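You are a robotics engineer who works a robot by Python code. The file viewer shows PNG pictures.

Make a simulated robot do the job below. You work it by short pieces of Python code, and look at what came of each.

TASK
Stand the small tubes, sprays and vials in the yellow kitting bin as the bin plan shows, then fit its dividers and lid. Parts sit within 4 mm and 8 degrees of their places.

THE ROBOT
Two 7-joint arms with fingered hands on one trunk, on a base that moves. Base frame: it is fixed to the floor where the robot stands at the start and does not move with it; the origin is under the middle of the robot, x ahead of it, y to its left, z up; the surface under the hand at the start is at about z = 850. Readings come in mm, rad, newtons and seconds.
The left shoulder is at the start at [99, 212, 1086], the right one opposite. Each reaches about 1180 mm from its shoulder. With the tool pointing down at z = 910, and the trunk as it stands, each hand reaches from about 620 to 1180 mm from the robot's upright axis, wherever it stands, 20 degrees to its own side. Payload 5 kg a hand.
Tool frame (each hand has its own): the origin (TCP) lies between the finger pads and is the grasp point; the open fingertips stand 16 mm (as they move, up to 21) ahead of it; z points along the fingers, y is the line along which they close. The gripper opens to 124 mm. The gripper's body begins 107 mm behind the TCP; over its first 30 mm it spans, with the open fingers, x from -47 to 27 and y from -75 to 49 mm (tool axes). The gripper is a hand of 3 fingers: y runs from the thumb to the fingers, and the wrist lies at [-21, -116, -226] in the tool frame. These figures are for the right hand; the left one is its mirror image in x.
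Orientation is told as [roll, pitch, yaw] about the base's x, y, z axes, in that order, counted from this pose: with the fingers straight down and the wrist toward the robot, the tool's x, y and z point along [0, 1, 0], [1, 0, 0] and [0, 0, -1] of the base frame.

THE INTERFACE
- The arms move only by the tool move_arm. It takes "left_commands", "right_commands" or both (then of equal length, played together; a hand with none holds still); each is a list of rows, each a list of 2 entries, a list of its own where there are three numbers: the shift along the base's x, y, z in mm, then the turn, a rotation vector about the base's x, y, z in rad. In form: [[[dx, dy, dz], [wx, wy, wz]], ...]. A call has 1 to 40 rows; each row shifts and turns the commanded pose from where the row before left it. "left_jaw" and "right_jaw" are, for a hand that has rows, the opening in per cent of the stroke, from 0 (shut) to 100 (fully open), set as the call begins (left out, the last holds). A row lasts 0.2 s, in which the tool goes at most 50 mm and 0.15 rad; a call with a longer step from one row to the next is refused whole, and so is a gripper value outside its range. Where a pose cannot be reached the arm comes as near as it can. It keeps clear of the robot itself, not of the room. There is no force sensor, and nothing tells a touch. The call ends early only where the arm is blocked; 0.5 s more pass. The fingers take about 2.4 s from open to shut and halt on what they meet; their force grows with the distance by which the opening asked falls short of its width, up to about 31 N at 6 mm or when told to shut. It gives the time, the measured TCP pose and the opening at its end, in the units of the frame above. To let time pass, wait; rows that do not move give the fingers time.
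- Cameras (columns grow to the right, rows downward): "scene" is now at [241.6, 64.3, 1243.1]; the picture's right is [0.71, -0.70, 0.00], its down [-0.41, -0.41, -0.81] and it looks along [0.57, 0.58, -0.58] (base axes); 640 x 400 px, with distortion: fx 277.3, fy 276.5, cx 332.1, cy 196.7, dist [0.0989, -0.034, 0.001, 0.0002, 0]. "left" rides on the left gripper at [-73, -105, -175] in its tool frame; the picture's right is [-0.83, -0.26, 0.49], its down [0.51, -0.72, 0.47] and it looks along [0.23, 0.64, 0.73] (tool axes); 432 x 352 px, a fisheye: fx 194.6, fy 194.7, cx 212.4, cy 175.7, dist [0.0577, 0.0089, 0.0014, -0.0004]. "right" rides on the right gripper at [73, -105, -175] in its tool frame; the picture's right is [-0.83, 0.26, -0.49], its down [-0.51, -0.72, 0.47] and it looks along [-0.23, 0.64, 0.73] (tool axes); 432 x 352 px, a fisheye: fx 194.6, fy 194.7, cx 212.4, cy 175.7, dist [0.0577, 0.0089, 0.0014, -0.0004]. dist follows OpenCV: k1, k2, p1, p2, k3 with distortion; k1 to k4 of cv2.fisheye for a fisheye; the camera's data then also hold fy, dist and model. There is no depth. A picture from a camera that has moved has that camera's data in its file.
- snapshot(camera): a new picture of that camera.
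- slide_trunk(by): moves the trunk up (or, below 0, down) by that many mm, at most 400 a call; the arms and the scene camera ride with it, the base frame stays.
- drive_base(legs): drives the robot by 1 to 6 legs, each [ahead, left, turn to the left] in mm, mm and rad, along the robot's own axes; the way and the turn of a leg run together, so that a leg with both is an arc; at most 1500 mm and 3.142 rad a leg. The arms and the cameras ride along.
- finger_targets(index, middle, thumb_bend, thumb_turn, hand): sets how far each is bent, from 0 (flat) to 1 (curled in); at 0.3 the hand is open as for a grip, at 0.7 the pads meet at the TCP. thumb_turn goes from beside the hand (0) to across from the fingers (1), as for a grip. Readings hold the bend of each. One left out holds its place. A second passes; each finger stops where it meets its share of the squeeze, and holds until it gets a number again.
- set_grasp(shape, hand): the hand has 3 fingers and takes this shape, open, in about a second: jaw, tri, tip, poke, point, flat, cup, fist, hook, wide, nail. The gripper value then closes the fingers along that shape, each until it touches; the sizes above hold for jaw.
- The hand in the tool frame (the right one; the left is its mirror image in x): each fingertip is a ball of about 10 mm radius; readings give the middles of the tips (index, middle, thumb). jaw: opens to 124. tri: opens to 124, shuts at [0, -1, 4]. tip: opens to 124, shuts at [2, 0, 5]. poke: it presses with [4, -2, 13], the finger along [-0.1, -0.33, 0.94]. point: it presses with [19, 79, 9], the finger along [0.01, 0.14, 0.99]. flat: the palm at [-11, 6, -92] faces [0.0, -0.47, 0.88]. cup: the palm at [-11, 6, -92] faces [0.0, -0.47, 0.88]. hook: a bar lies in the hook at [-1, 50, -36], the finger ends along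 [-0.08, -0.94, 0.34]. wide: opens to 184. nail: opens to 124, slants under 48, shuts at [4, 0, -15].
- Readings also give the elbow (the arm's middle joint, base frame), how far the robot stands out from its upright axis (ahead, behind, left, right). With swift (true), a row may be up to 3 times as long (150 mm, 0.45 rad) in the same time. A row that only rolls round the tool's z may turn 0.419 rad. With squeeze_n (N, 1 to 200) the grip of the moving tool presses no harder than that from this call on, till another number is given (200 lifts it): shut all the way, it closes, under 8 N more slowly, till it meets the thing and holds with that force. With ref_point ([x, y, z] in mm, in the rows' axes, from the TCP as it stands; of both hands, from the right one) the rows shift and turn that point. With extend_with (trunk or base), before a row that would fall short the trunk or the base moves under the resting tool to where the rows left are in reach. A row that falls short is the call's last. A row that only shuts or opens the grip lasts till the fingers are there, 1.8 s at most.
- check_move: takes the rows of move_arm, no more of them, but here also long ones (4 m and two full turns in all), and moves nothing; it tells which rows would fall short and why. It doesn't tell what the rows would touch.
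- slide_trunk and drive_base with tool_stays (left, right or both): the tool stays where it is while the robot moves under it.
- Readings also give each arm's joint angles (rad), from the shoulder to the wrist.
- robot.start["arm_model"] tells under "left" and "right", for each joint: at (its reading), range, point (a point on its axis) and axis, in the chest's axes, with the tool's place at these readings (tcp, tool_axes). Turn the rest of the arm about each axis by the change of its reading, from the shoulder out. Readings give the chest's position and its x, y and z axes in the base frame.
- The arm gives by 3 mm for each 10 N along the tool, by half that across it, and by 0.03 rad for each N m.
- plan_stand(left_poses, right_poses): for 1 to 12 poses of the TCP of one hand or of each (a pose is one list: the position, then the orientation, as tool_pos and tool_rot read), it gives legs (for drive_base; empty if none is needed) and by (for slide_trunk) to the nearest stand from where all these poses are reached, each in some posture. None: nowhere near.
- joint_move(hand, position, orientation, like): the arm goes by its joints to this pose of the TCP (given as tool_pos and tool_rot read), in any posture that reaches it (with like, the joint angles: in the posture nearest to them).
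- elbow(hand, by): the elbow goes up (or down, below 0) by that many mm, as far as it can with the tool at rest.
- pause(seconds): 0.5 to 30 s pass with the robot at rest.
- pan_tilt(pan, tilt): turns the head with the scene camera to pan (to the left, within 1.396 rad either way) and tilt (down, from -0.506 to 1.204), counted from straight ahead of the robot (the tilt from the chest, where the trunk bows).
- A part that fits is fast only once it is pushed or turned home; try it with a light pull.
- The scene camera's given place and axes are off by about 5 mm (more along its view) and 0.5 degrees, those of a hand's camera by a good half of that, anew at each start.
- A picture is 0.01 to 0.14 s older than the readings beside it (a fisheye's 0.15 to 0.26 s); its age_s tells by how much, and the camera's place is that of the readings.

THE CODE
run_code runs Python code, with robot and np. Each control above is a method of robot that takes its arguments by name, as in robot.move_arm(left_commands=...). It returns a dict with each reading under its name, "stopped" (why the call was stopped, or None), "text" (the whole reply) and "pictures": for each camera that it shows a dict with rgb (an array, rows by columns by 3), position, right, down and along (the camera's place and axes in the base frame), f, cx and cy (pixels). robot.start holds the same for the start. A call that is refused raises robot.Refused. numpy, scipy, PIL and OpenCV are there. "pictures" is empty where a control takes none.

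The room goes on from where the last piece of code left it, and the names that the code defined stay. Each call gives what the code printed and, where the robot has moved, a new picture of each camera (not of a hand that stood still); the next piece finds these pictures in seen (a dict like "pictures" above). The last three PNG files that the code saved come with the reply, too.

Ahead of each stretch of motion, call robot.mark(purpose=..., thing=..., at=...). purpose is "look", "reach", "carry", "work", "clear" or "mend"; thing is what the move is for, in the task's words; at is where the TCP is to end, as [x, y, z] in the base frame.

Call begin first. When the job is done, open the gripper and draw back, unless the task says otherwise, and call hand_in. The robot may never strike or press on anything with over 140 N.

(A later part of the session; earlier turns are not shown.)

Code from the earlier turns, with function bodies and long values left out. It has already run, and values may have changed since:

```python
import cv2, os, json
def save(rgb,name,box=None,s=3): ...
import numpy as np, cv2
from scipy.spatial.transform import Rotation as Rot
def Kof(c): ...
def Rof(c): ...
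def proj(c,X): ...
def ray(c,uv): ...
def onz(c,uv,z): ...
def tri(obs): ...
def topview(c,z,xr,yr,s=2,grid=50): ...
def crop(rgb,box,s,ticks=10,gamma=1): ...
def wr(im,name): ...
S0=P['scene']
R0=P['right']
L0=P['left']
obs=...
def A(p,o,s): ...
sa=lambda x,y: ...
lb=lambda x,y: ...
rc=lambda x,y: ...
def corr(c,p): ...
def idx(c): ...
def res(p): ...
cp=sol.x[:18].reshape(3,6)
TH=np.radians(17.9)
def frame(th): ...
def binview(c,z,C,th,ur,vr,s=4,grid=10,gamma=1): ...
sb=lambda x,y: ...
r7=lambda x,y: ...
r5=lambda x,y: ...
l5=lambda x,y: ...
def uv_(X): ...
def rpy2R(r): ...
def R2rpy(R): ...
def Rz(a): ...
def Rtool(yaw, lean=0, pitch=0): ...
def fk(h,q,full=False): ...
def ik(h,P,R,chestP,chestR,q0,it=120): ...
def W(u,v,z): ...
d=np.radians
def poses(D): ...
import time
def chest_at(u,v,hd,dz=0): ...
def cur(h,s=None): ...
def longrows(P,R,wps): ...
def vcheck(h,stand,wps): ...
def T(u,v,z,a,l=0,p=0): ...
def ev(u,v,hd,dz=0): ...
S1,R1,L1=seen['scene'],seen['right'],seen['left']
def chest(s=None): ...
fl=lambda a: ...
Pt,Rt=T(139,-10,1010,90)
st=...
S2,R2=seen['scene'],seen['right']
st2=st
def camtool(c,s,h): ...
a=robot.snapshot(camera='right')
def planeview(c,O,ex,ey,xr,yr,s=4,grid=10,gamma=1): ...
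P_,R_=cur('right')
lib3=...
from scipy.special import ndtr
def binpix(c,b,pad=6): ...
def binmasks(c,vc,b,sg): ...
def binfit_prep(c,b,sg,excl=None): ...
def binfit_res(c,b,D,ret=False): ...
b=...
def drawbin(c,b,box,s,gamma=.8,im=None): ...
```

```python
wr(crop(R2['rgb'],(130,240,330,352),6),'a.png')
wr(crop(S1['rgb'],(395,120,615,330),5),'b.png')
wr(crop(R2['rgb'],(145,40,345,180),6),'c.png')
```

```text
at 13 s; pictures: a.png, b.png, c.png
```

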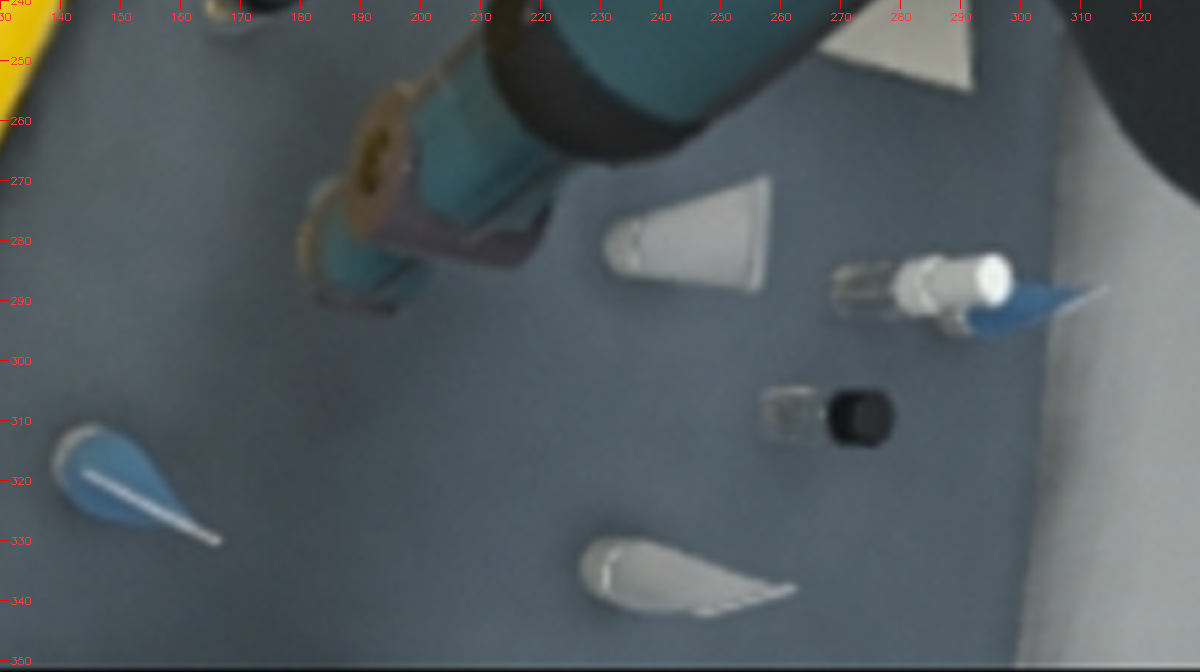

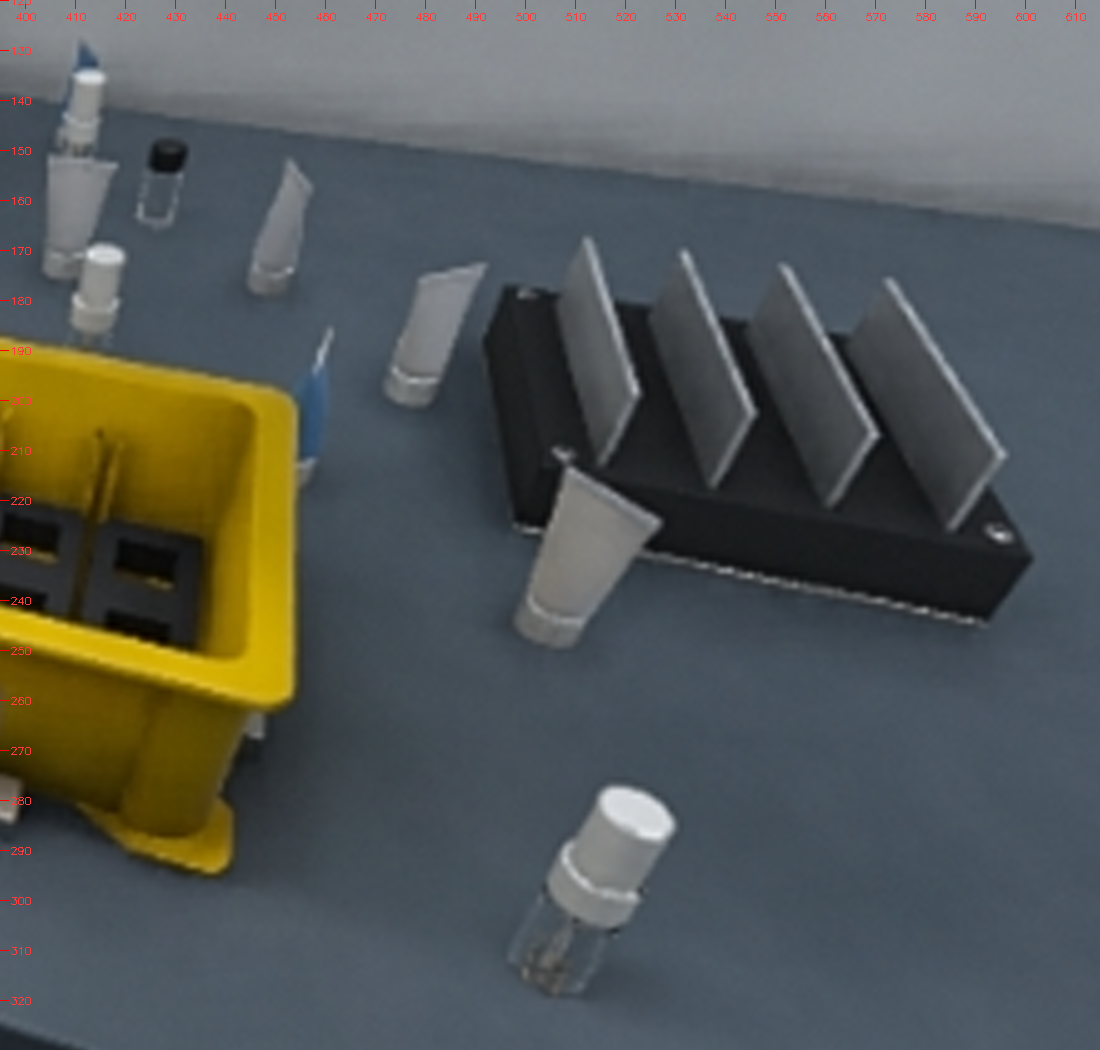

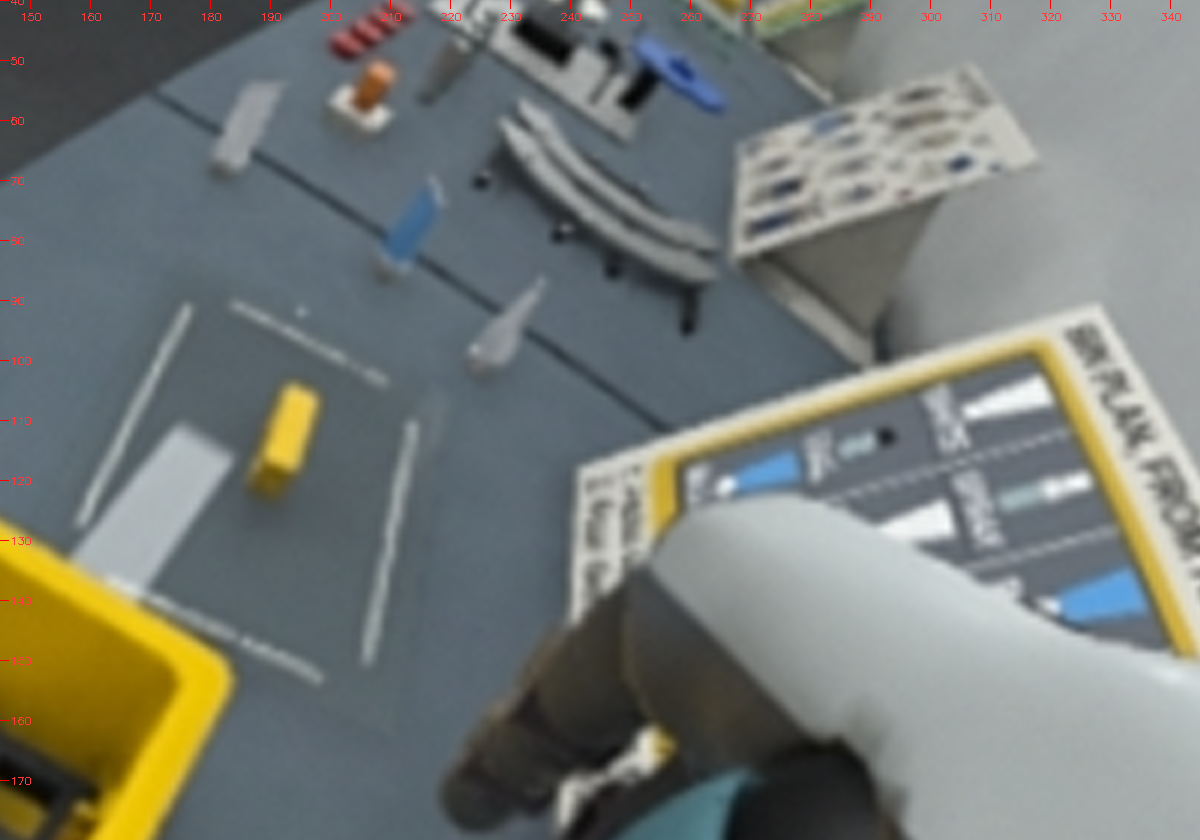

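```python
from scipy.ndimage import map_coordinates
PIC={'S0':(S0,0),'L0':(L0,1),'R0':(R0,2),'S1':(S1,0),'L1':(L1,1),'R1':(R1,2),'R2':(R2,2)}
def nm(c):
    for k,(p,i) in PIC.items():
        if p['rgb'] is c['rgb']: return k
OB={k:[(nm(c),tuple(uv)) for c,uv in v] for k,v in obs.items() if not k.startswith(('b1','b2','b3','b4','rim'))}
def add(n,*o):
    OB.setdefault(n,[]).extend([(x[0] if isinstance(x[0],str) else nm(x[0]),tuple(x[1])) for x in o])
r2a=lambda x,y:('R2',A((x,y),(130,240),6)); r2c=lambda x,y:('R2',A((x,y),(145,40),6))
s1b=lambda x,y:('S1',A((x,y),(395,120),5)); s1c=lambda x,y:('S1',A((x,y),(100,100),5)); s1d=lambda x,y:('S1',A((x,y),(285,165),6))
r1b=lambda x,y:('R1',A((x,y),(60,160),5)); l1a=lambda x,y:('L1',A((x,y),(150,40),7))
add('sprayF',s1b(637,813)); add('sprayM',s1b(106,253)); add('sprayB',s1b(89,78),r2a(991,279),r1b(758,170))
add('vialB',s1b(168,147),r2a(873,418),r1b(790,262))
add('vial2',('R2',(176.7,234.6)),r1b(541,574),('L0',(253.8,129.0)))
add('scrBL',s1b(528,293),r1b(954,513)); add('scrFL',s1b(564,454),r1b(902,712)); add('scrFR',s1b(999,532),r1b(1060,772))
add('fcl',s1d(317,583)); add('fcr',s1d(628,672))
add('d1b',sb(681,286),r7(771,46),l5(456,168),s1b(587,239)); add('d1f',sb(650,425),r7(695,442),l5(610,197),s1b(637,393))
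add('d2b',sb(770,301),r7(877,68),s1b(684,252)); add('d2f',sb(757,447),r7(813,463),s1b(752,412))
add('d3b',sb(868,321),r7(980,93),s1b(783,265)); add('d3f',sb(868,478),r7(932,478),s1b(875,434))
add('d4b',sb(969,340),r7(1078,113),s1b(889,280)); add('d4f',sb(988,506),r7(1043,490),s1b(1002,455))
add('w1a',sb(550,485),r7(574,606),l5(661,247),s1b(568,466),r1b(893,803)); add('w1b',sb(612,539),r7(647,703),l5(720,236),s1b(661,521),r1b(912,857))
add('w2a',sb(496,310),r7(527,166),s1b(420,277)); add('w2b',sb(569,301),r7(624,119),s1b(486,263))
add('b2a',sb(386,350),r7(370,315),s1b(331,328),r2a(221,542),r1b(812,634)); add('b2b',r7(326,422),r2a(86,471),r1b(785,690))
add('w3a',sb(427,196),r5(335,373),l5(288,265),s1b(289,159),r2a(796,587)); add('w3b',l5(326,262),s1b(313,187),r2a(700,613))
add('w4a',sb(192,181),r5(92,378),s1b(48,156),r2a(769,177),r1b(690,308)); add('w4b',sb(254,187),r5(157,389),s1b(117,164),r2a(761,291),r1b(736,333))
add('b3a',sb(281,77),r5(238,104),l5(77,337),r2a(1108,288),s1b(80,39)); add('b3b',l5(107,334),r2a(1058,311),s1b(98,58))
add('signFL',r2c(578,466),s1c(659,291),l1a(420,537)); add('signFR',r1b(516,319),l1a(1037,119)); add('signBR',r2a(972,91))
add('signTL',('S0',(234.0,44.4)),('L1',(161.0,53.0)),('R1',(63.2,45.2)),r2c(1100,305))
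add('W_a',s1c(49,389),r2c(249,84)); add('W_a2',r2c(286,81),s1c(73,425))
add('B_al',s1c(254,287),r2c(432,177)); add('B_ar',s1c(333,284),r2c(443,205),l1a(300,696))
add('W_bl',s1c(446,228),r2c(544,278),l1a(290,600)); add('W_br',s1c(503,236),l1a(345,556))
add('lipFL',s1c(488,534),r2c(188,305),l1a(693,737)); add('lipFR',s1c(871,577),r2c(80,526),l1a(1038,489))
add('lipBL',s1c(634,385),r2c(413,421),l1a(560,580)); add('lipBR',s1c(962,418),r2c(367,662),r1b(101,326),l1a(860,371))
add('lipLF',s1c(469,507),r2c(232,304),l1a(634,741)); add('lipLB',s1c(580,399),r2c(387,382),l1a(542,621))
add('lipRB',s1c(990,443),r2c(322,680),r1b(119,372),l1a(913,356)); add('lipRF',s1c(927,558),l1a(1046,444),r1b(37,556))
def rimobs(c,b,rng=4):
    Fm=frame(b['th']); o=Fm@(c['position']-[b['x'],b['y'],0]); ch=c['rgb'][...,0].astype(float)-c['rgb'][...,2]; out=[]
    for ax,(ki,ko,kl) in enumerate((('iu','ou','iv'),('iv','ov','iu'))):
      for s in(-1,1):
        for kind in(ki,ko):
          if kind==ko and s*o[ax]>b[ko]-10: continue
          if kind==ki and s*o[ax]<b[ki]+25: continue
          for t in np.linspace(-1,1,9)*(b[kl]-22):
            q=np.zeros(3); q[ax]=s*b[kind]; q[1-ax]=t; q[2]=b['zr']; e=np.zeros(3); e[1-ax]=1; n3=np.zeros(3); n3[ax]=s*(1 if kind==ko else -1)
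            p,p2,p3=proj(c,np.array([q,q+e,q+n3])@Fm+[b['x'],b['y'],0]); tg=(p2-p)/np.linalg.norm(p2-p); n=np.array([-tg[1],tg[0]]); n*=np.sign(n@(p3-p))
            ss=np.arange(-rng,rng+.01,.1); pts=p+ss[:,None]*n
            if pts.min()<2 or pts[:,0].max()>ch.shape[1]-3 or pts[:,1].max()>ch.shape[0]-3: continue
            pr=map_coordinates(c['rgb'][...,0].astype(float),[pts[:,1],pts[:,0]],order=3,prefilter=True)
            y=map_coordinates(ch,[pts[:,1],pts[:,0]],order=1)
            if y[:15].max()<130 or y[-1]>25 or pr[-1]<15: continue
            g=-np.gradient(pr); i=g.argmax()
            if 5<i<len(ss)-5: out.append((ax,s,kind,t,p+ss[i]*n,n))
    return out
SIG=np.array([[3,3,5,.005,.005,.005],[2,2,3,.004,.004,.004],[2,2,3,.004,.004,.004]])
PSIG=np.array([.4,.4,.4,.0007,.0007,.0007])
from scipy.sparse import lil_matrix
def solveBA(cp,b,pp,binpics,X=None,sgs=None,it=6,free=('x','y','th','zf','zr','zb','pu','pv','hs','iu','iv','ou','ov','gap'),psig=None):
    pn=list(PIC); on=[k for k in OB if len(OB[k])>1]; psig=PSIG if psig is None else psig
    cam=lambda k,cp,pp:corr(corr(PIC[k][0],cp[PIC[k][1]]),pp[k])
    for k in pn: pp.setdefault(k,np.zeros(6))
    X={n:tri([(cam(k,cp,pp),uv) for k,uv in OB[n]])[0] for n in on}
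    nb=len(free); ip={k:18+nb+6*i for i,k in enumerate(pn)}; ix={n:18+nb+6*len(pn)+3*i for i,n in enumerate(on)}; N=18+nb+6*len(pn)+3*len(on)
    st6=np.array([.05,.05,.05,1e-4,1e-4,1e-4])
    for _ in range(it):
        H=np.zeros((N,N)); g=np.zeros(N); rep={}
        def acc(r,J,idx_,w):
            Jw=J*w[:,None]; H[np.ix_(idx_,idx_)]+=Jw.T@J; g[idx_]+=Jw.T@r
        acc((cp/SIG).ravel(),np.diag(1/SIG.ravel()),np.arange(18),np.ones(18))
        for k in pn:
            acc(pp[k]/psig,np.diag(1/psig),ip[k]+np.arange(6),np.ones(6))
            c=cam(k,cp,pp); cs=[corr(c,np.eye(6)[i]*st6[i]) for i in range(6)]; ic=np.r_[PIC[k][1]*6+np.arange(6),ip[k]+np.arange(6)]
            es=[]
            for n in on:
                for kk,uv in OB[n]:
                    if kk!=k: continue
                    p=proj(c,X[n]); r=(p-uv)/.35; es.append(np.linalg.norm(p-uv))
                    Jc=np.array([(proj(q,X[n])-p)/s for q,s in zip(cs,st6)]).T/.35; Jx=((proj(c,X[n]+np.eye(3)*.05)-p)/.05).T/.35
                    acc(r,np.c_[Jc,Jc,Jx],np.r_[ic,ix[n]+np.arange(3)],np.ones(2)/(1+(r@r)/6))
            rep[k]=[np.median(es) if es else 0]
            if k in binpics:
                D=binfit_prep(c,b,binpics[k][0],binpics[k][1]); ro=rimobs(c,b) if binpics[k][2] else []
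                def rr(c,b):
                    Fm=frame(b['th']); o=[]
                    for ax,s,kind,t,p,n in ro:
                        q=np.zeros(3); q[ax]=s*b[kind]; q[1-ax]=t; q[2]=b['zr']; o.append((proj(c,q@Fm+[b['x'],b['y'],0])-p)@n/.5)
                    return np.array(o)
                for f,sc in ((lambda c,b:binfit_res(c,b,D)/40,.5),(rr,2)):
                    r=f(c,b)
                    if len(r)==0: continue
                    Jc=np.array([(f(q,b)-r)/s for q,s in zip(cs,st6)]).T
                    Jb=np.array([(f(c,{**b,n:b[n]+(1e-4 if n=='th' else .05)})-r)/(1e-4 if n=='th' else .05) for n in free]).T
                    acc(r,np.c_[Jc,Jc,Jb],np.r_[ic,18+np.arange(nb)],1/(1+(r/sc)**2)); rep[k].append(np.sqrt((r**2).mean()))
        dx=-np.linalg.solve(H+1e-6*np.eye(N),g)
        cp=cp+dx[:18].reshape(3,6); b={**b,**{n:b[n]+dx[18+i] for i,n in enumerate(free)}}
        pp={k:pp[k]+dx[ip[k]:ip[k]+6] for k in pn}; X={n:X[n]+dx[ix[n]:ix[n]+3] for n in on}
    sd=np.sqrt(np.diag(np.linalg.inv(H+1e-6*np.eye(N))))
    return cp,b,pp,X,rep,sd
BP={'S0':(.7,None,1),'S1':(.7,None,1),'L0':(.9,None,1),'R1':(.9,None,1),'R2':(.9,None,1)}
t=time.time()
cp2,b2,pp,XW,rep,sd=solveBA(cp,b,{}, {k:(1.5,None,1) for k in BP},it=5)
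cp2,b2,pp,XW,rep,sd=solveBA(cp2,b2,pp,BP,it=6)
print(time.time()-t)
print(cp2[:,:3],np.degrees(cp2[:,3:])); print({k:round(float(v),2) for k,v in b2.items()},np.degrees(b2['th'])); print(sd[:18].reshape(3,6)[:,:3],sd[18:32])
for k in pp: print(k,pp[k][:3],pp[k][3:]*1000,np.array(rep[k]))
for n in XW: print(n,XW[n].round(1),uv_(XW[n])[:2].round(1))
```

```text
21.450307846069336
[[-3.23  4.48  4.8 ]
 [ 0.64 -2.24  0.77]
 [ 0.88 -1.61 -1.13]] [[ 0.33 -0.24 -0.15]
 [ 0.18  0.17  0.1 ]
 [-0.01  0.06  0.16]]
{'x': 535.23, 'y': 391.23, 'th': 0.32, 'zf': 869.32, 'zr': 932.67, 'zb': 854.12, 'pu': 42.03, 'pv': 43.88, 'hs': 11.24, 'iu': 68.92, 'iv': 113.03, 'ou': 82.23, 'ov': 126.22, 'fu': 64.0, 'fv': 107.0, 'gap': 1.3} 18.14864191845223
[[0.92 1.42 1.16]
 [1.14 1.08 1.33]
 [0.88 0.9  1.23]] [0.46 0.44 0.   1.61 1.6  1.64 0.11 0.08 0.07 0.39 0.45 0.24 0.26 0.19]
S0 [-0.03  0.1  -0.  ] [ 0.26  0.02 -0.1 ] [0.23 0.12 0.49]
L0 [0.02 0.24 0.06] [-0.51  0.07  0.22] [0.3  0.13 0.42]
R0 [ 0.35 -0.21  0.26] [0.47 0.6  0.02] [0.16]
S1 [-0.03 -0.02  0.03] [-0.14 -0.1   0.05] [0.19 0.14 1.16]
L1 [ 0.   -0.33 -0.04] [ 0.61  0.02 -0.17] [0.3]
R1 [-0.39  0.31 -0.22] [-0.56 -0.5  -0.29] [0.32 0.15 0.3 ]
R2 [ 0.08 -0.16 -0.06] [ 0.08 -0.06  0.36] [0.21 0.15 1.28]
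sprayF [531.4 166.6 920.2] [ -69.8 -214.3]
sprayM [727.7 403.6 920.4] [189.7 -49.1]
sprayB [910.6 496.9 919.4] [392.5 -16.6]
vialB [903.3 441.8 894.6] [368.7 -66.7]
scrBL [866.6 255.2 887.2] [ 276.3 -233. ]
scrFL [745.4 215.6 886.4] [ 148.9 -233.5]
scrFR [786.4  88.3 887.9] [ 148.8 -367.2]
fcl [445.  409.1 862.5] [-77.6  43. ]
fcr [472.3 323.1 863.6] [-78.  -47.2]
rcb [588.5 278.1 862.8] [  18.8 -125.8]
rcf [559.  267.5 863. ] [ -12.6 -126.8]
fcFL [433.4 420.3 859.4] [-85.2  57.3]
fcFR [470.8 307.1 859.3] [-84.3 -62. ]
W_a [298.3 901.8 917.3] [-65.7 556.9]
B_al [394.7 938.9 915.4] [ 37.4 562.6]
B_ar [418.8 915.2 915.3] [ 53.  532.6]
W_bl [486.3 933.1 915.7] [122.8 529. ]
W_br [498.3 901.4 917.3] [124.5 495.1]
signFL [577.9 903.8 852.6] [201.  472.9]
signFR [763.3 528.4 853.3] [262.   58.7]
signBR [935.7 613.5 852. ] [452.2  86.7]
vial2 [662.5 428.  898.2] [135.3  -5.8]
d1b [871.2 242.8 918.8] [ 277.  -246.2]
d1f [748.7 202.7 920.7] [ 148.  -246.8]
d2b [883.1 209.1 918.9] [ 277.9 -282. ]
d2f [759.6 168.8 921.2] [ 148.  -282.4]
d3b [893.8 174.7 918.9] [ 277.5 -318. ]
d3f [771.6 134.3 919.7] [ 148.7 -318.9]
d4b [904.7 140.5 919.1] [ 277.3 -353.9]
d4f [783.  100.4 919.7] [ 149.3 -354.6]
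w1a [689.6 212.2 917.6] [  94.7 -219.6]
w1b [674.3 182.3 917.6] [  71.  -243.3]
w2a [796.1 290.1 917.1] [ 220.  -178.1]
w2b [825.2 271.5 917.5] [ 242.  -204.7]
b2a [732.2 306.4 916.8] [ 164.2 -143. ]
b2b [699.1 301.2 917.1] [ 131.1 -137.8]
w3a [882.7 375.6 915.4] [ 328.7 -123.4]
w3b [853.9 355.1 917.6] [ 294.9 -134.1]
w4a [812. 472. 916.] [291.1  -9.9]
w4b [826.3 441.5 915.8] [295.3 -43.3]
b3a [978.8 533.1 912.6] [468.5  -3.1]
b3b [955.9 510.4 912.4] [439.8 -17.6]
signTL [ 714.3  973.3 1113.6] [352.2 497.2]
W_a2 [298.6 896.3 902.9] [-67.1 551.6]
lipFL [387.3 759.9 853.5] [-24.6 394.6]
lipFR [469.9 601.5 854.5] [  5.2 218.4]
lipBL [503.4 820.  854.4] [104.3 416.1]
lipBR [586.  661.6 854. ] [134.2 240. ]
lipLF [394.5 787.1 852.5] [ -9.5 418.2]
lipLB [477.4 827.8 855.8] [ 82.  431.5]
lipRB [579.8 636.2 853.9] [120.5 217.7]
lipRF [494.4 591.9 854.7] [ 25.7 201.8]
at 13 s; pictures: none, as the robot has not moved
```

```python
cp,b=cp2,b2
TH=b['th']; F=frame(TH); C3=np.array([b['x'],b['y'],0])
lib4=r'''
from scipy.spatial.transform import Slerp
CMD={}
def mkpath(P0,R0_,wps,v=45,w=.135,acc=14,blend=40):
    # wps: (P,R[,vmax]); corners rounded; returns poses per row
    K=[(np.array(P0,float),R0_,v)]+[(np.array(x[0],float),x[1],x[2] if len(x)>2 else v) for x in wps]
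    n=len(K)-1; Rs=Slerp(np.arange(n+1),Rot.from_matrix([k[1] for k in K])); Ps=np.array([k[0] for k in K])
    L=np.linalg.norm(np.diff(Ps,axis=0),axis=1)+1e-6
    s=np.linspace(0,n,n*200+1); lin=lambda s:np.stack([np.interp(s,np.arange(n+1),Ps[:,i]) for i in range(3)],-1)
    P=lin(s); R=Rs(s); Q=R.as_quat()
    for i in range(1,n):
        r=min(blend,.45*L[i-1],.45*L[i]); a=i-r/L[i-1]; e=i+r/L[i]; m=(s>a)&(s<e)
        if m.sum()<3: continue
        t=np.where(s[m]<i,.5*(s[m]-a)/(i-a),.5+.5*(s[m]-i)/(e-i))
        P[m]=((1-t)**2)[:,None]*lin(a)+(2*t*(1-t))[:,None]*Ps[i]+(t*t)[:,None]*lin(e)
        Ri=Rs(i); ra=(Rs(a)*Ri.inv()).as_rotvec(); re=(Rs(e)*Ri.inv()).as_rotvec()
        Q[m]=(Rot.from_rotvec(((1-t)**2)[:,None]*ra+(t*t)[:,None]*re)*Ri).as_quat()
    R=Rot.from_quat(Q)
    ds=np.maximum(np.linalg.norm(np.diff(P,axis=0),axis=1),(R[1:]*R[:-1].inv()).magnitude()*45/w)+1e-9
    vm=np.array([K[min(int(x)+1,n)][2] for x in (s[1:]+s[:-1])/2],float)
    vv=np.r_[0,np.minimum(vm[1:],vm[:-1]),0]
    for i in range(1,len(vv)): vv[i]=min(vv[i],np.sqrt(vv[i-1]**2+2*acc*ds[i-1]))
    for i in range(len(vv)-2,-1,-1): vv[i]=min(vv[i],np.sqrt(vv[i+1]**2+2*acc*ds[i]))
    tt=np.r_[0,np.cumsum(2*ds/(vv[1:]+vv[:-1]))]; N=max(1,int(np.ceil(tt[-1])))
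    ts=np.linspace(0,tt[-1],N+1)[1:]; ts[-1]=tt[-1]
    Pn=np.stack([np.interp(ts,tt,P[:,i]) for i in range(3)],-1); Rn=Slerp(tt,R)(np.minimum(ts,tt[-1])).as_matrix()
    return list(zip(Pn,Rn))
def report(h):
    P_,R_=cur(h); e=Rot.from_matrix(R_@CMD[h][1].T).as_rotvec()
    print(h,'t',st['time_s'],'stop',st['stopped'],'uvz',uv_(P_).round(1),'err',(F@(P_-CMD[h][0])).round(1),(F@e*1000).round(0),'gap',st[h+'_finger_gap'],'tips',st[h+'_fingertips'][0],st[h+'_fingertips'][2],'q',st[h+'_joint angles'])
    for k in st:
        if 'short' in k or 'block' in k: print('  !!',k,st[k])
def go(h,wps,jaw=None,purpose=None,thing=None,check=True,pre=0,post=0,sq=None,**kw):
    global st
    ps=mkpath(*CMD[h],wps,**kw) if wps else []
    rows=longrows(*CMD[h],ps); z=[[0,0,0],[0,0,0]]; rows=[z]*pre+rows+[z]*post
    end=ps[-1] if ps else CMD[h]
    if check and ps:
        r=robot.check_move(**{h+'_commands':rows[:40]}); m=r.get(h+' hand would fall short')
        if m and not str(m).lower().startswith('no'): print('CHECK:',m); raise RuntimeError('would fall short')
    if purpose: robot.mark(purpose=purpose,thing=thing,at=fl(end[0]))
    while rows:
        a={h+'_commands':rows[:40]}; rows=rows[40:]
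        if jaw is not None: a[h+'_jaw']=float(jaw)
        if sq is not None: a['squeeze_n']=sq
        st=robot.move_arm(**a)
        if st['stopped']: break
    CMD[h]=end; report(h)
    if st['stopped']: print(st['text']); CMD[h]=cur(h); raise RuntimeError('stopped')
    return st
CI={'scene':0,'left':1,'right':2}
def cam(n,src=None): return corr((src or seen)[n],cp[CI[n]])
def snap(n): return corr(robot.snapshot(camera=n)['pictures'][n],cp[CI[n]])
'''
open('lib4.py','w').write(lib4); exec(lib4)
CMD['right']=(Pt,Rt); CMD['left']=cur('left')
v2=tri([(cam('right',{'right':R2}),(176.7,234.6)),(cam('right',{'right':R1}),r1b(541,574)[1])]); print(v2)
V2=onz(cam('right',{'right':R2}),(176.7,234.6),894.6); print(V2,uv_(V2),onz(cam('right',{'right':R1}),r1b(541,574)[1],894.6))
Rg=Rtool(TH+d(90))
r=robot.check_move(right_commands=[[[0,0,-30],[0,0,0]]]); print(r['text'])
go('right',[(V2+[0,0,36]-Rg@[1.5,0,0],Rg)],jaw=30,purpose='reach',thing='vial',v=16,post=2)
```

```text
(array([663.22, 428.84, 896.01]), [0.21641142642284567, 0.142378618126806])
[663.04 429.36 894.6 ] [133.33  -3.58 894.6 ] [663.92 428.63 894.6 ]
every row is in reach
right fingertips at the last pose, as now bent (base frame): [[645.0, 492.0, 977.0], [681.0, 425.0, 1037.0], [689.0, 357.0, 978.0]]
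right t 17.6 stop None uvz [134.5  -3.5 932.1] err [-0.4  0.1  1.5] [ 3.  1. -5.] gap 34.0 tips [0.6, 28.4, 4.9] [-0.2, -29.4, 4.3] q [2.019, 0.452, -1.141, 1.473, 1.695, -1.337, -0.531]
at 18 s; pictures: scene, right
```

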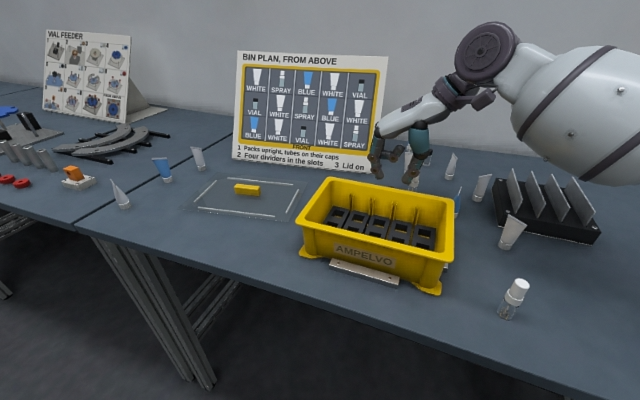

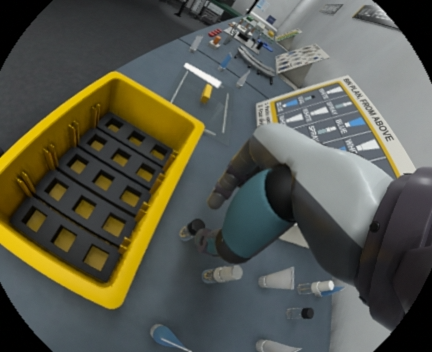

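```python
lib5=r'''
def pl(im,c,X,box,s,col,closed=True):
    cv2.polylines(im,[((proj(c,X)-np.array(box[:2]))*s*16).astype(np.int32)],closed,col,1,cv2.LINE_AA,4)
def circ(Pc,ax,r,n=32):
    ax=np.array(ax,float); ax/=np.linalg.norm(ax); a=np.cross(ax,[.31,.72,.13]); a/=np.linalg.norm(a); e=np.cross(ax,a); t=np.linspace(0,2*np.pi,n,endpoint=False)
    return Pc+r*(np.cos(t)[:,None]*a+np.sin(t)[:,None]*e)
SH={'vial':[(0,8),(34,8),(44.5,8)],'spray':[(0,9),(48,9),(69.5,7.2)],'tube':[(0,9.5),(10,9.5)]}
def drawitem(im,c,kind,B,ax,box,s,cd=None,col=(255,0,0)):
    ax=np.array(ax,float)
    for h,r in (SH[kind][0],SH[kind][-1]): pl(im,c,circ(B+ax*h,ax,r),box,s,col)
    if kind=='tube' and cd is not None:
        T_=B+ax*66; pl(im,c,np.array([T_-cd*17,T_+cd*17]),box,s,col,False)
def drawtips(im,c,h,box,s,stt=None,r=9):
    stt=stt or st; P_,R_=cur(h,stt)
    for i in (0,2):
        X=P_+R_@np.array(stt[h+'_fingertips'][i]); pl(im,c,circ(X,X-c['position'],r),box,s,(0,255,0))
def around(c,X,w,h=None):
    h=h or w; p=np.round(proj(c,X)).astype(int); return (p[0]-w//2,p[1]-h//2,p[0]+w//2,p[1]+h//2)
def side(*ims):
    H=max(i.shape[0] for i in ims); return np.hstack([np.pad(i,((0,H-i.shape[0]),(0,4),(0,0))) for i in ims])
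'''
open('lib5.py','w').write(lib5); exec(lib5)
R3,S3=seen['right'],seen['scene']; st3=st
c=cam('right'); box=(165,180,255,295); s=8
im=crop(c['rgb'],box,s,gamma=.7); drawitem(im,c,'vial',np.r_[V2[:2],850],[0,0,1],box,s); drawtips(im,c,'right',box,s)
drawitem(im,c,'spray',np.r_[XW['sprayM'][:2],850],[0,0,1],box,s)
wr(im,'a.png')
P_,R_=cur('right')
wr(planeview(cam('scene'),P_+R_[:,0]*4,R_[:,1],R_[:,2],(-80,80),(-130,30),5,gamma=.7),'b.png')
wr(drawbin(c,b,(0,65,215,315),4),'c.png')
```

```text
at 18 s; pictures: a.png, b.png, c.png
```

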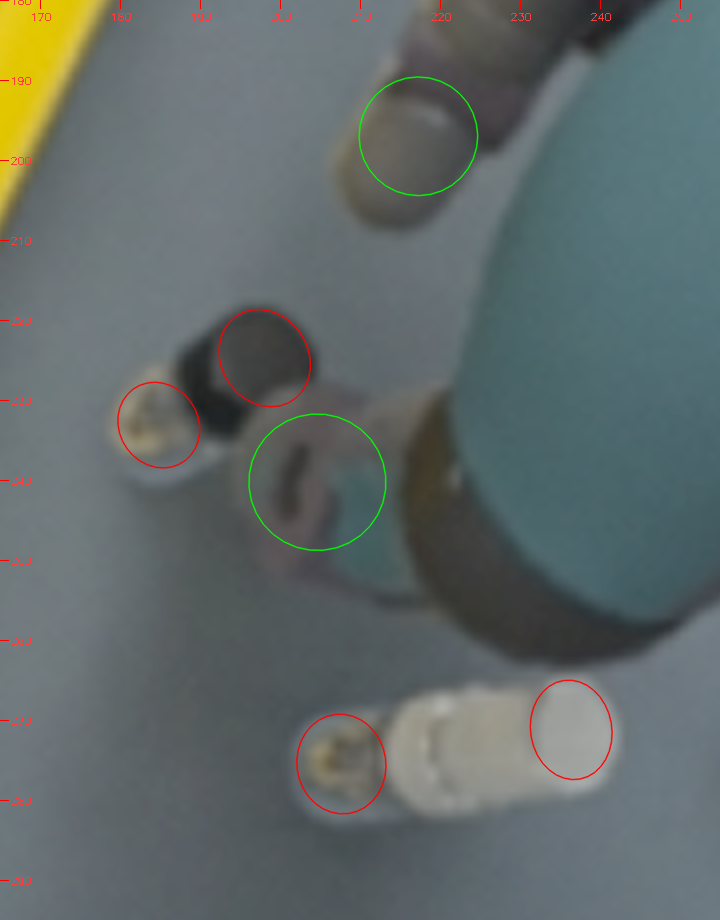

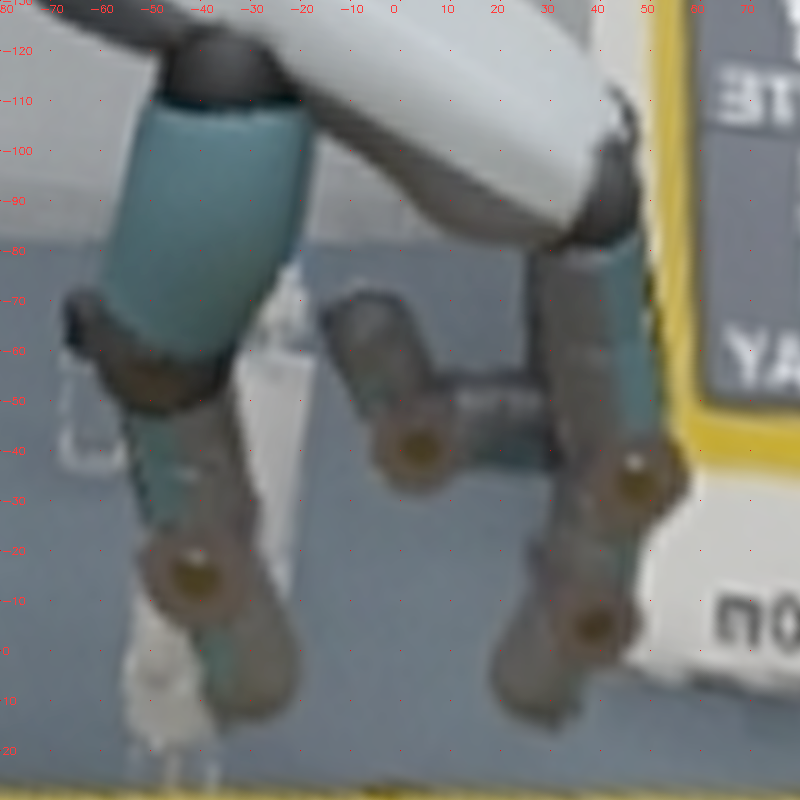

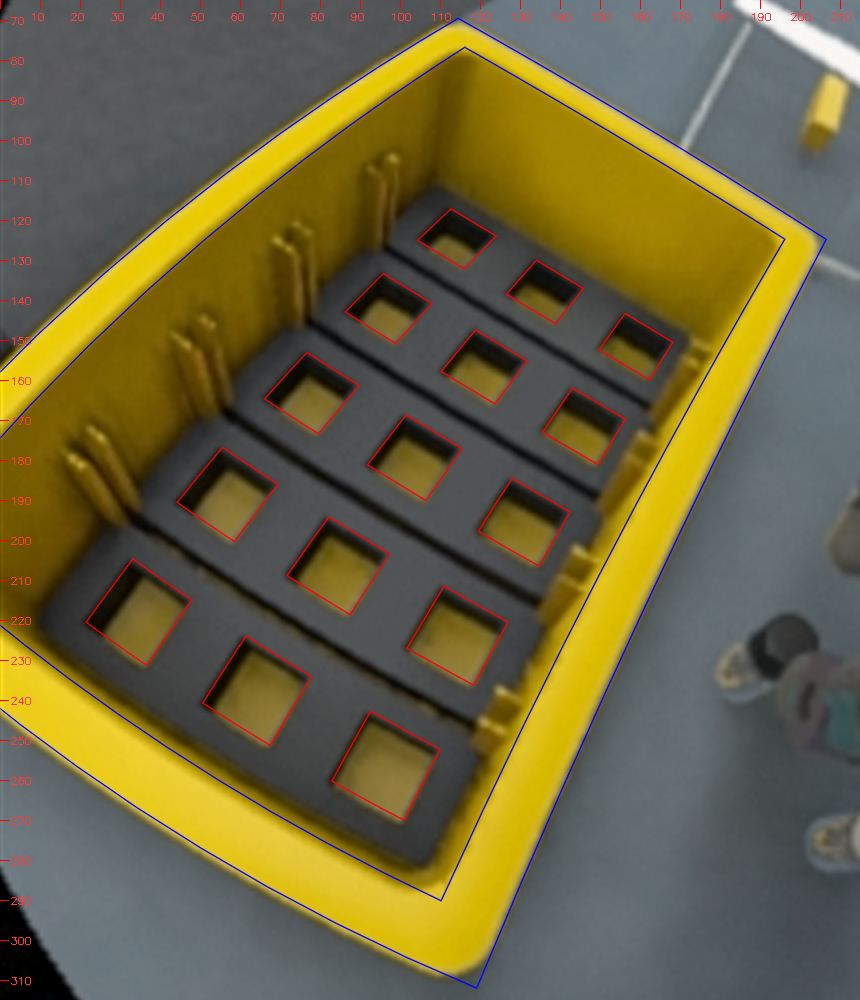

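```python
c=snap('right'); cs=snap('scene')
box=(185,175,245,265); s=10
im=crop(c['rgb'],box,s,gamma=.7); drawtips(im,c,'right',box,s)
box2=(360,135,430,195); im2=crop(cs['rgb'],box2,11,gamma=.7); drawtips(im2,cs,'right',box2,11)
wr(side(im,im2),'a.png')
print(camtool(c,st,'right'),camtool(R3,st,'right')[0]); print(st['text'])
```

```text
(array([  72.87, -105.44, -176.46]), array([[-0.83,  0.26, -0.49],
       [-0.5 , -0.72,  0.47],
       [-0.23,  0.64,  0.73]])) [  72.52 -106.11 -174.45]
time_s: 17.6
left_tool_pos: [96.4, 728.7, 1084.4]
left_tool_rot: [-0.001, 0.0, 0.384]
left_finger_gap: 123.9
left_shape: jaw
left_bend: [0.3, 0.3, 0.3, 0.97]
left_fingertips: [[-9.0, 71.1, 4.8], [16.2, 71.0, 5.2], [0.1, -72.4, 1.5]]
left_joint angles: [0.176, 1.171, 1.431, 2.288, 1.634, -1.913, 0.342]
left_elbow: [-273.1, 718.2, 947.6]
right_tool_pos: [664.1, 429.8, 932.1]
right_tool_rot: [0.001, -0.003, 1.883]
right_finger_gap: 34.0
right_shape: tip
right_bend: [0.57, 0.93, 0.59, 1.0]
right_fingertips: [[0.6, 28.4, 4.9], [-12.6, -3.9, -56.1], [-0.2, -29.4, 4.3]]
right_joint angles: [2.019, 0.452, -1.141, 1.473, 1.695, -1.337, -0.531]
right_elbow: [591.7, -75.2, 1023.3]
right joints allow a turn about the tool's z of: [3.84, -2.269]
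trunk travel left (down, up): [-275.0, 288.0]
robot x, y, heading: [-58.6, 83.4, 0.391]
stands out: [869.0, 297.0, 742.0, 485.0]
chest position: [19.9, 117.6, 1100.3]
chest axes: [[0.7493, 0.3023, -0.5892], [-0.3741, 0.9274, 0.0], [0.5464, 0.2204, 0.808]]
head pan, tilt: [0.279, 0.62]
at 18 s; pictures: a.png
```

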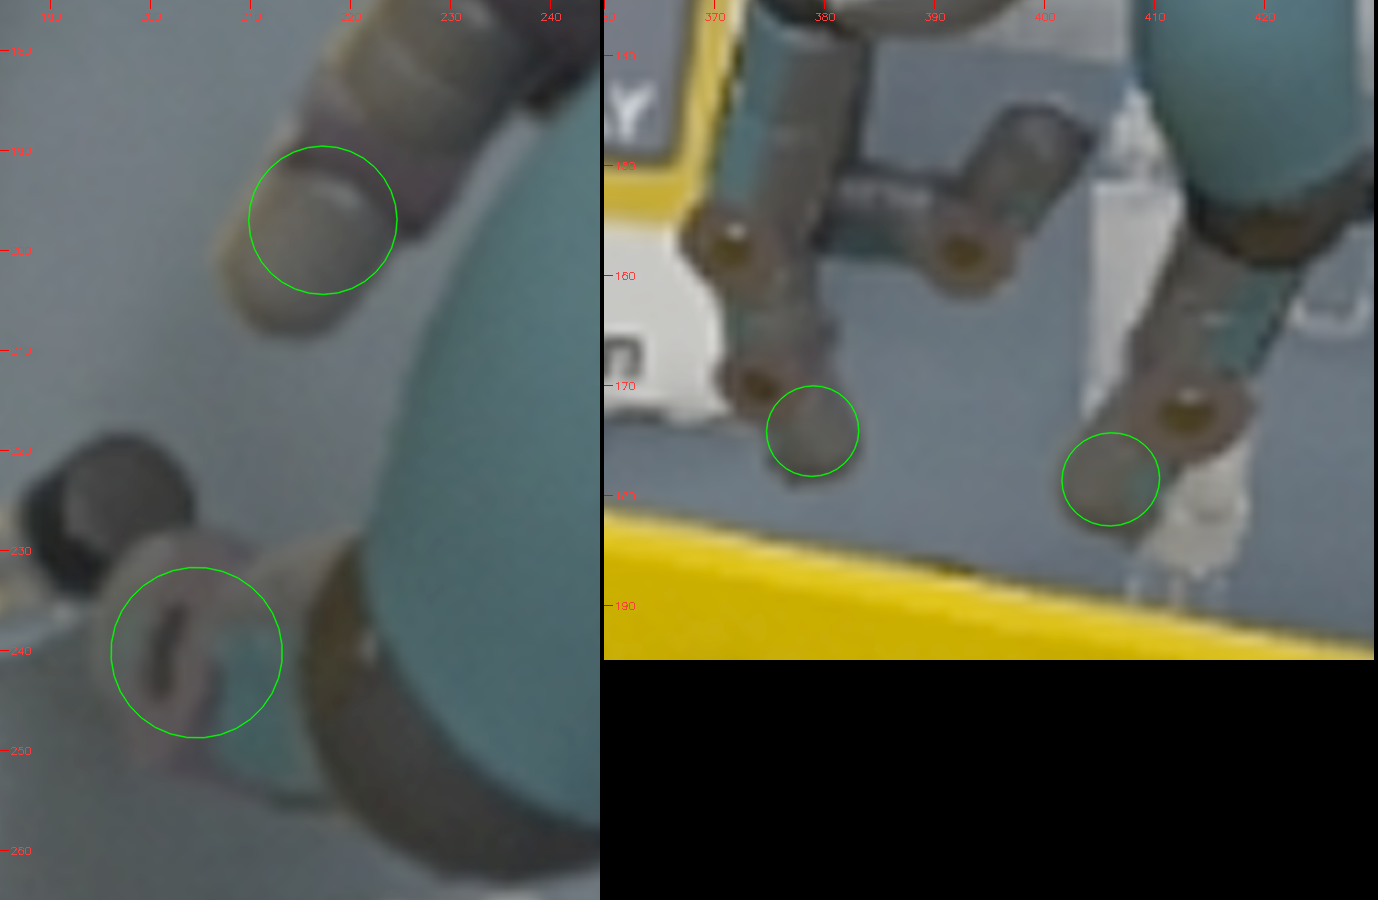

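```python
raw=robot.snapshot(camera='right')['pictures']['right']
print('raw now',camtool(raw,st,'right')[0],'R3',camtool(R3,st,'right')[0],raw['position'],R3['position'])
print('L0',camtool(L0,robot.start,'left')[0],'L1',camtool(L1,st2,'left')[0])
np.set_printoptions(precision=4)
print(camtool(raw,st,'right')[1]);print(camtool(R0,robot.start,'right')[1]);print(camtool(R2,st2,'right')[1]);print(camtool(L0,robot.start,'left')[1]);print(camtool(L1,st2,'left')[1])
np.set_printoptions(precision=2)
X,e=tri([(c,(214.3,201.3)),(cs,(378.8,174.6))]); P_,R_=cur('right'); print(R_.T@(X-P_),e, R_.T@(X-CMD['right'][0]))
cP,cR=chest(); p,Q=fk('right',st['right_joint angles']); print(cP+cR@p-P_)
cP,cR=chest(st2); p,Q=fk('right',st2['right_joint angles']); print(cP+cR@p-cur('right',st2)[0])
print(os.listdir('pics')[-6:])
```

```text
raw now [  72.52 -106.11 -174.45] R3 [  72.52 -106.11 -174.45] [ 628.   306.1 1106.3] [ 628.   306.1 1106.3]
L0 [ -70.92 -104.99 -176.58] L1 [ -71.32 -105.   -176.33]
[[-0.8308  0.262  -0.4911]
 [-0.5068 -0.721   0.4726]
 [-0.2303  0.6415  0.7318]]
[[-0.8305  0.2632 -0.4909]
 [-0.5064 -0.7237  0.4687]
 [-0.2319  0.6379  0.7344]]
[[-0.8298  0.2622 -0.4925]
 [-0.5077 -0.7209  0.4717]
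 [-0.2314  0.6415  0.7314]]
[[-0.83   -0.2623  0.4922]
 [ 0.5076 -0.7209  0.4718]
 [ 0.231   0.6415  0.7315]]
[[-0.8285 -0.263   0.4944]
 [ 0.5095 -0.7206  0.4704]
 [ 0.2325  0.6416  0.731 ]]
[-0.28 26.67  8.7 ] [2.302819085175015, 1.2809099811557663] [ 0.08 26.76  7.2 ]
[1.11 0.38 0.15]
[ 0.31 -0.48  0.27]
['010_scene.json', '004_scene.png', '013_right.png', '010_right.png', '001_scene.json', '000_right.json']
at 18 s; pictures: none, as the robot has not moved
```

```python
X,e=tri([(c,(201.5,241.3)),(cs,(413.3,172.5))]); print('thumb disc',R_.T@(X-P_),e)
c2=corr(R2,cp[2]); cs2=corr(S2,cp[0]); P2,R2_=cur('right',st2)
X,e=tri([(c2,(192.3,266.5)),(cs2,(438.3,135.9))]); print('thumb disc open',R2_.T@(X-P2),e)
box=(170,140,270,300); s=6
im=crop(c2['rgb'],box,s,gamma=.7); drawtips(im,c2,'right',box,s,st2)
c0=corr(L0,cp[1]); box=(160,140,260,300); im2=crop(c0['rgb'],box,s,gamma=.7); drawtips(im2,c0,'left',box,s,robot.start)
wr(side(im,im2),'a.png')
box=(350,115,460,165); im=crop(cs2['rgb'],box,10,gamma=.7); drawtips(im,cs2,'right',box,10,st2); wr(im,'b.png')
```

```text
thumb disc [ 12.08 -41.82 -19.73] [0.009844976431038335, 0.004474331055510068]
thumb disc open [ 13.04 -67.02 -21.53] [0.33672157729615515, 0.1612428520939636]
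at 18 s; pictures: a.png, b.png
```

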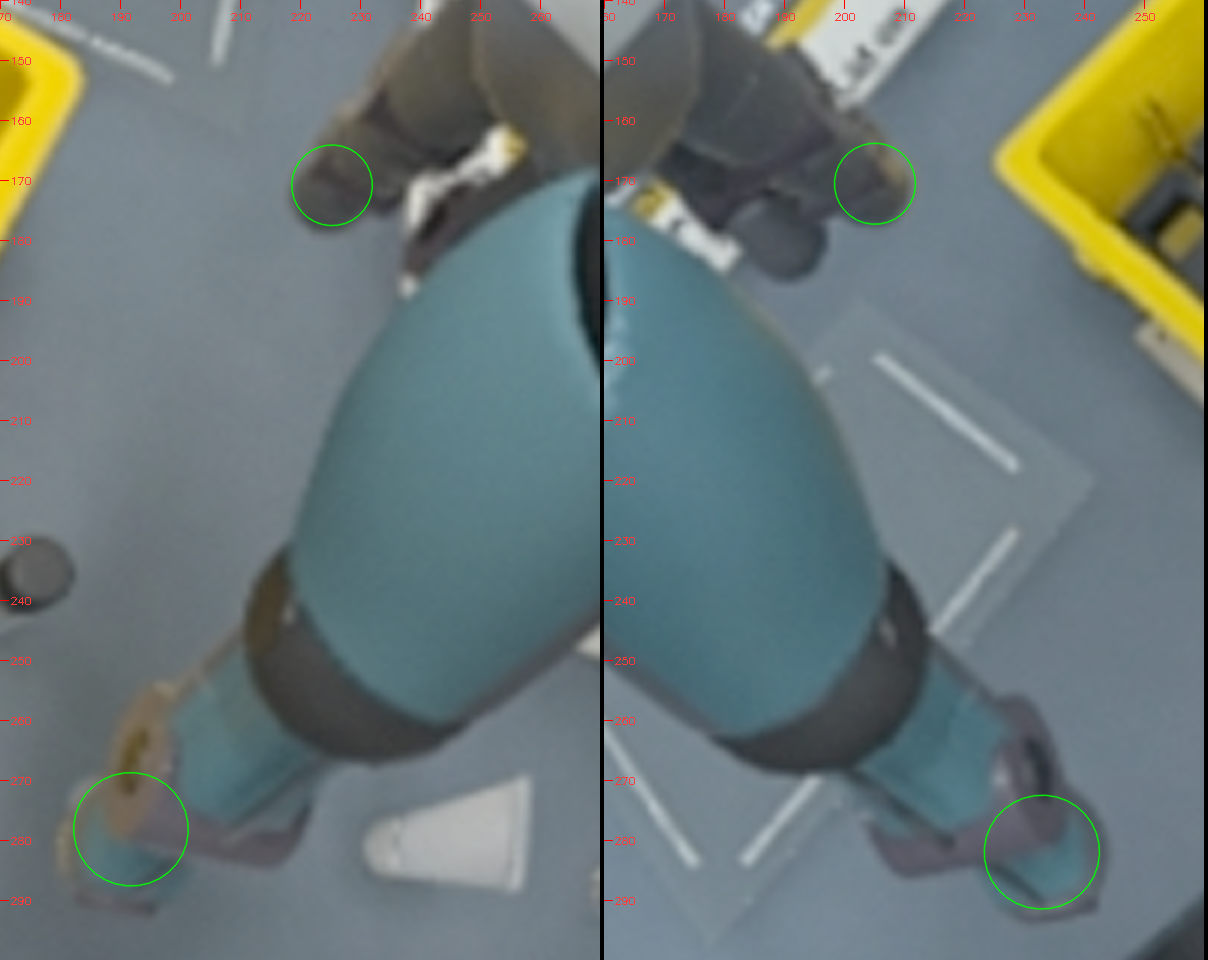

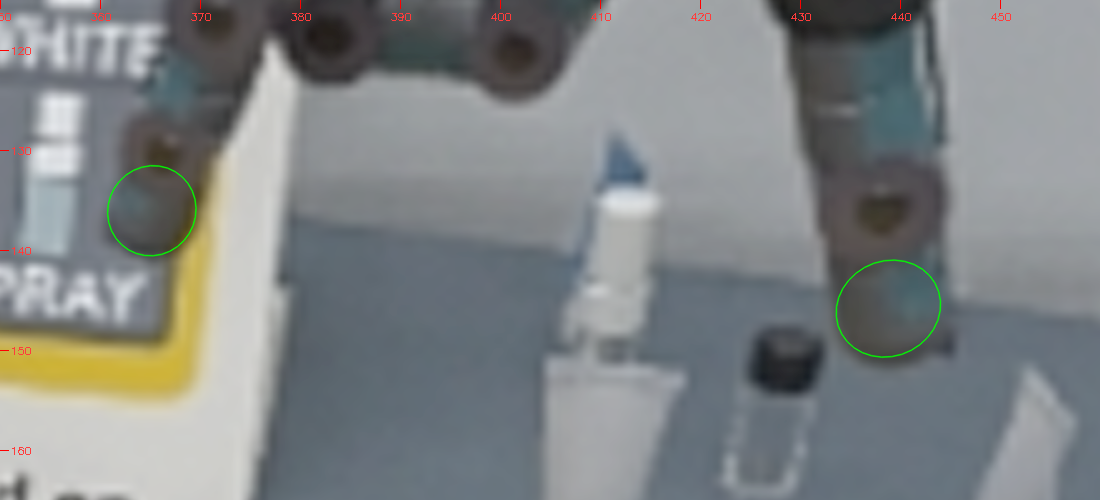

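```python
V2=np.array([663.1,429.4,894.6])
Pg=V2+[0,0,1.2]-Rg@[0.4,-0.4,0]
go('right',[(Pg,Rg)],purpose='reach',thing='vial',v=14)
go('right',[],jaw=0,sq=6,post=1)
```

```text
right t 18.8 stop None uvz [132.9  -3.4 895.4] err [-0.9 -0.2 -0.4] [ 1.  1. -5.] gap 35.0 tips [0.6, 28.4, 4.9] [-0.2, -29.4, 4.3] q [1.972, 0.459, -1.15, 1.487, 1.665, -1.306, -0.546]
right t 20.8 stop None uvz [134.4  -4.3 895.5] err [ 0.6 -1.2 -0.3] [ 3.  1. -5.] gap 0.0 tips [4.0, 5.7, 5.0] [0.0, -9.9, 4.0] q [1.972, 0.457, -1.148, 1.487, 1.665, -1.306, -0.545]
at 21 s; pictures: scene, right
```

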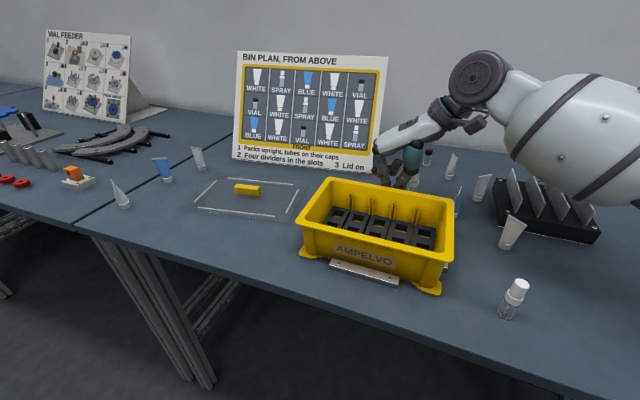

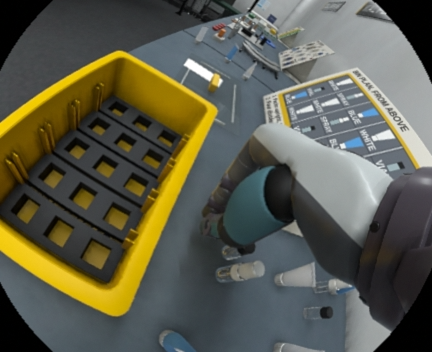

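```python
c=snap('right'); cs=snap('scene')
box=(185,190,285,295); s=9
im=crop(c['rgb'],box,s,gamma=.7); drawtips(im,c,'right',box,s); drawitem(im,c,'spray',np.r_[XW['sprayM'][:2],850],[0,0,1],box,s);drawitem(im,c,'vial',np.r_[V2[:2],850],[0,0,1],box,s)
wr(im,'a.png')
box2=(365,140,435,200); im2=crop(cs['rgb'],box2,11,gamma=.7); wr(im2,'b.png')
print(st['text'])
```

```text
time_s: 20.8
left_tool_pos: [96.4, 728.8, 1084.4]
left_tool_rot: [-0.001, 0.0, 0.384]
left_finger_gap: 123.9
left_shape: jaw
left_bend: [0.3, 0.3, 0.3, 0.97]
left_fingertips: [[-9.0, 71.1, 4.8], [16.2, 71.0, 5.2], [0.1, -72.4, 1.5]]
left_joint angles: [0.176, 1.171, 1.433, 2.288, 1.634, -1.913, 0.342]
left_elbow: [-273.1, 718.2, 947.6]
right_tool_pos: [664.3, 429.0, 895.5]
right_tool_rot: [0.001, -0.003, 1.883]
right_finger_gap: 0.0
right_shape: tip
right_bend: [0.68, 0.95, 0.7, 1.0]
right_fingertips: [[4.0, 5.7, 5.0], [-13.0, -4.0, -60.3], [0.0, -9.9, 4.0]]
right_joint angles: [1.972, 0.457, -1.148, 1.487, 1.665, -1.306, -0.545]
right_elbow: [586.2, -79.4, 1001.4]
right joints allow a turn about the tool's z of: [3.491, -2.269]
trunk travel left (down, up): [-275.0, 288.0]
robot x, y, heading: [-58.6, 83.4, 0.391]
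stands out: [869.0, 297.0, 742.0, 488.0]
chest position: [19.9, 117.6, 1100.3]
chest axes: [[0.7493, 0.3023, -0.5892], [-0.3741, 0.9274, 0.0], [0.5464, 0.2204, 0.808]]
head pan, tilt: [0.279, 0.62]
at 21 s; pictures: a.png, b.png
```

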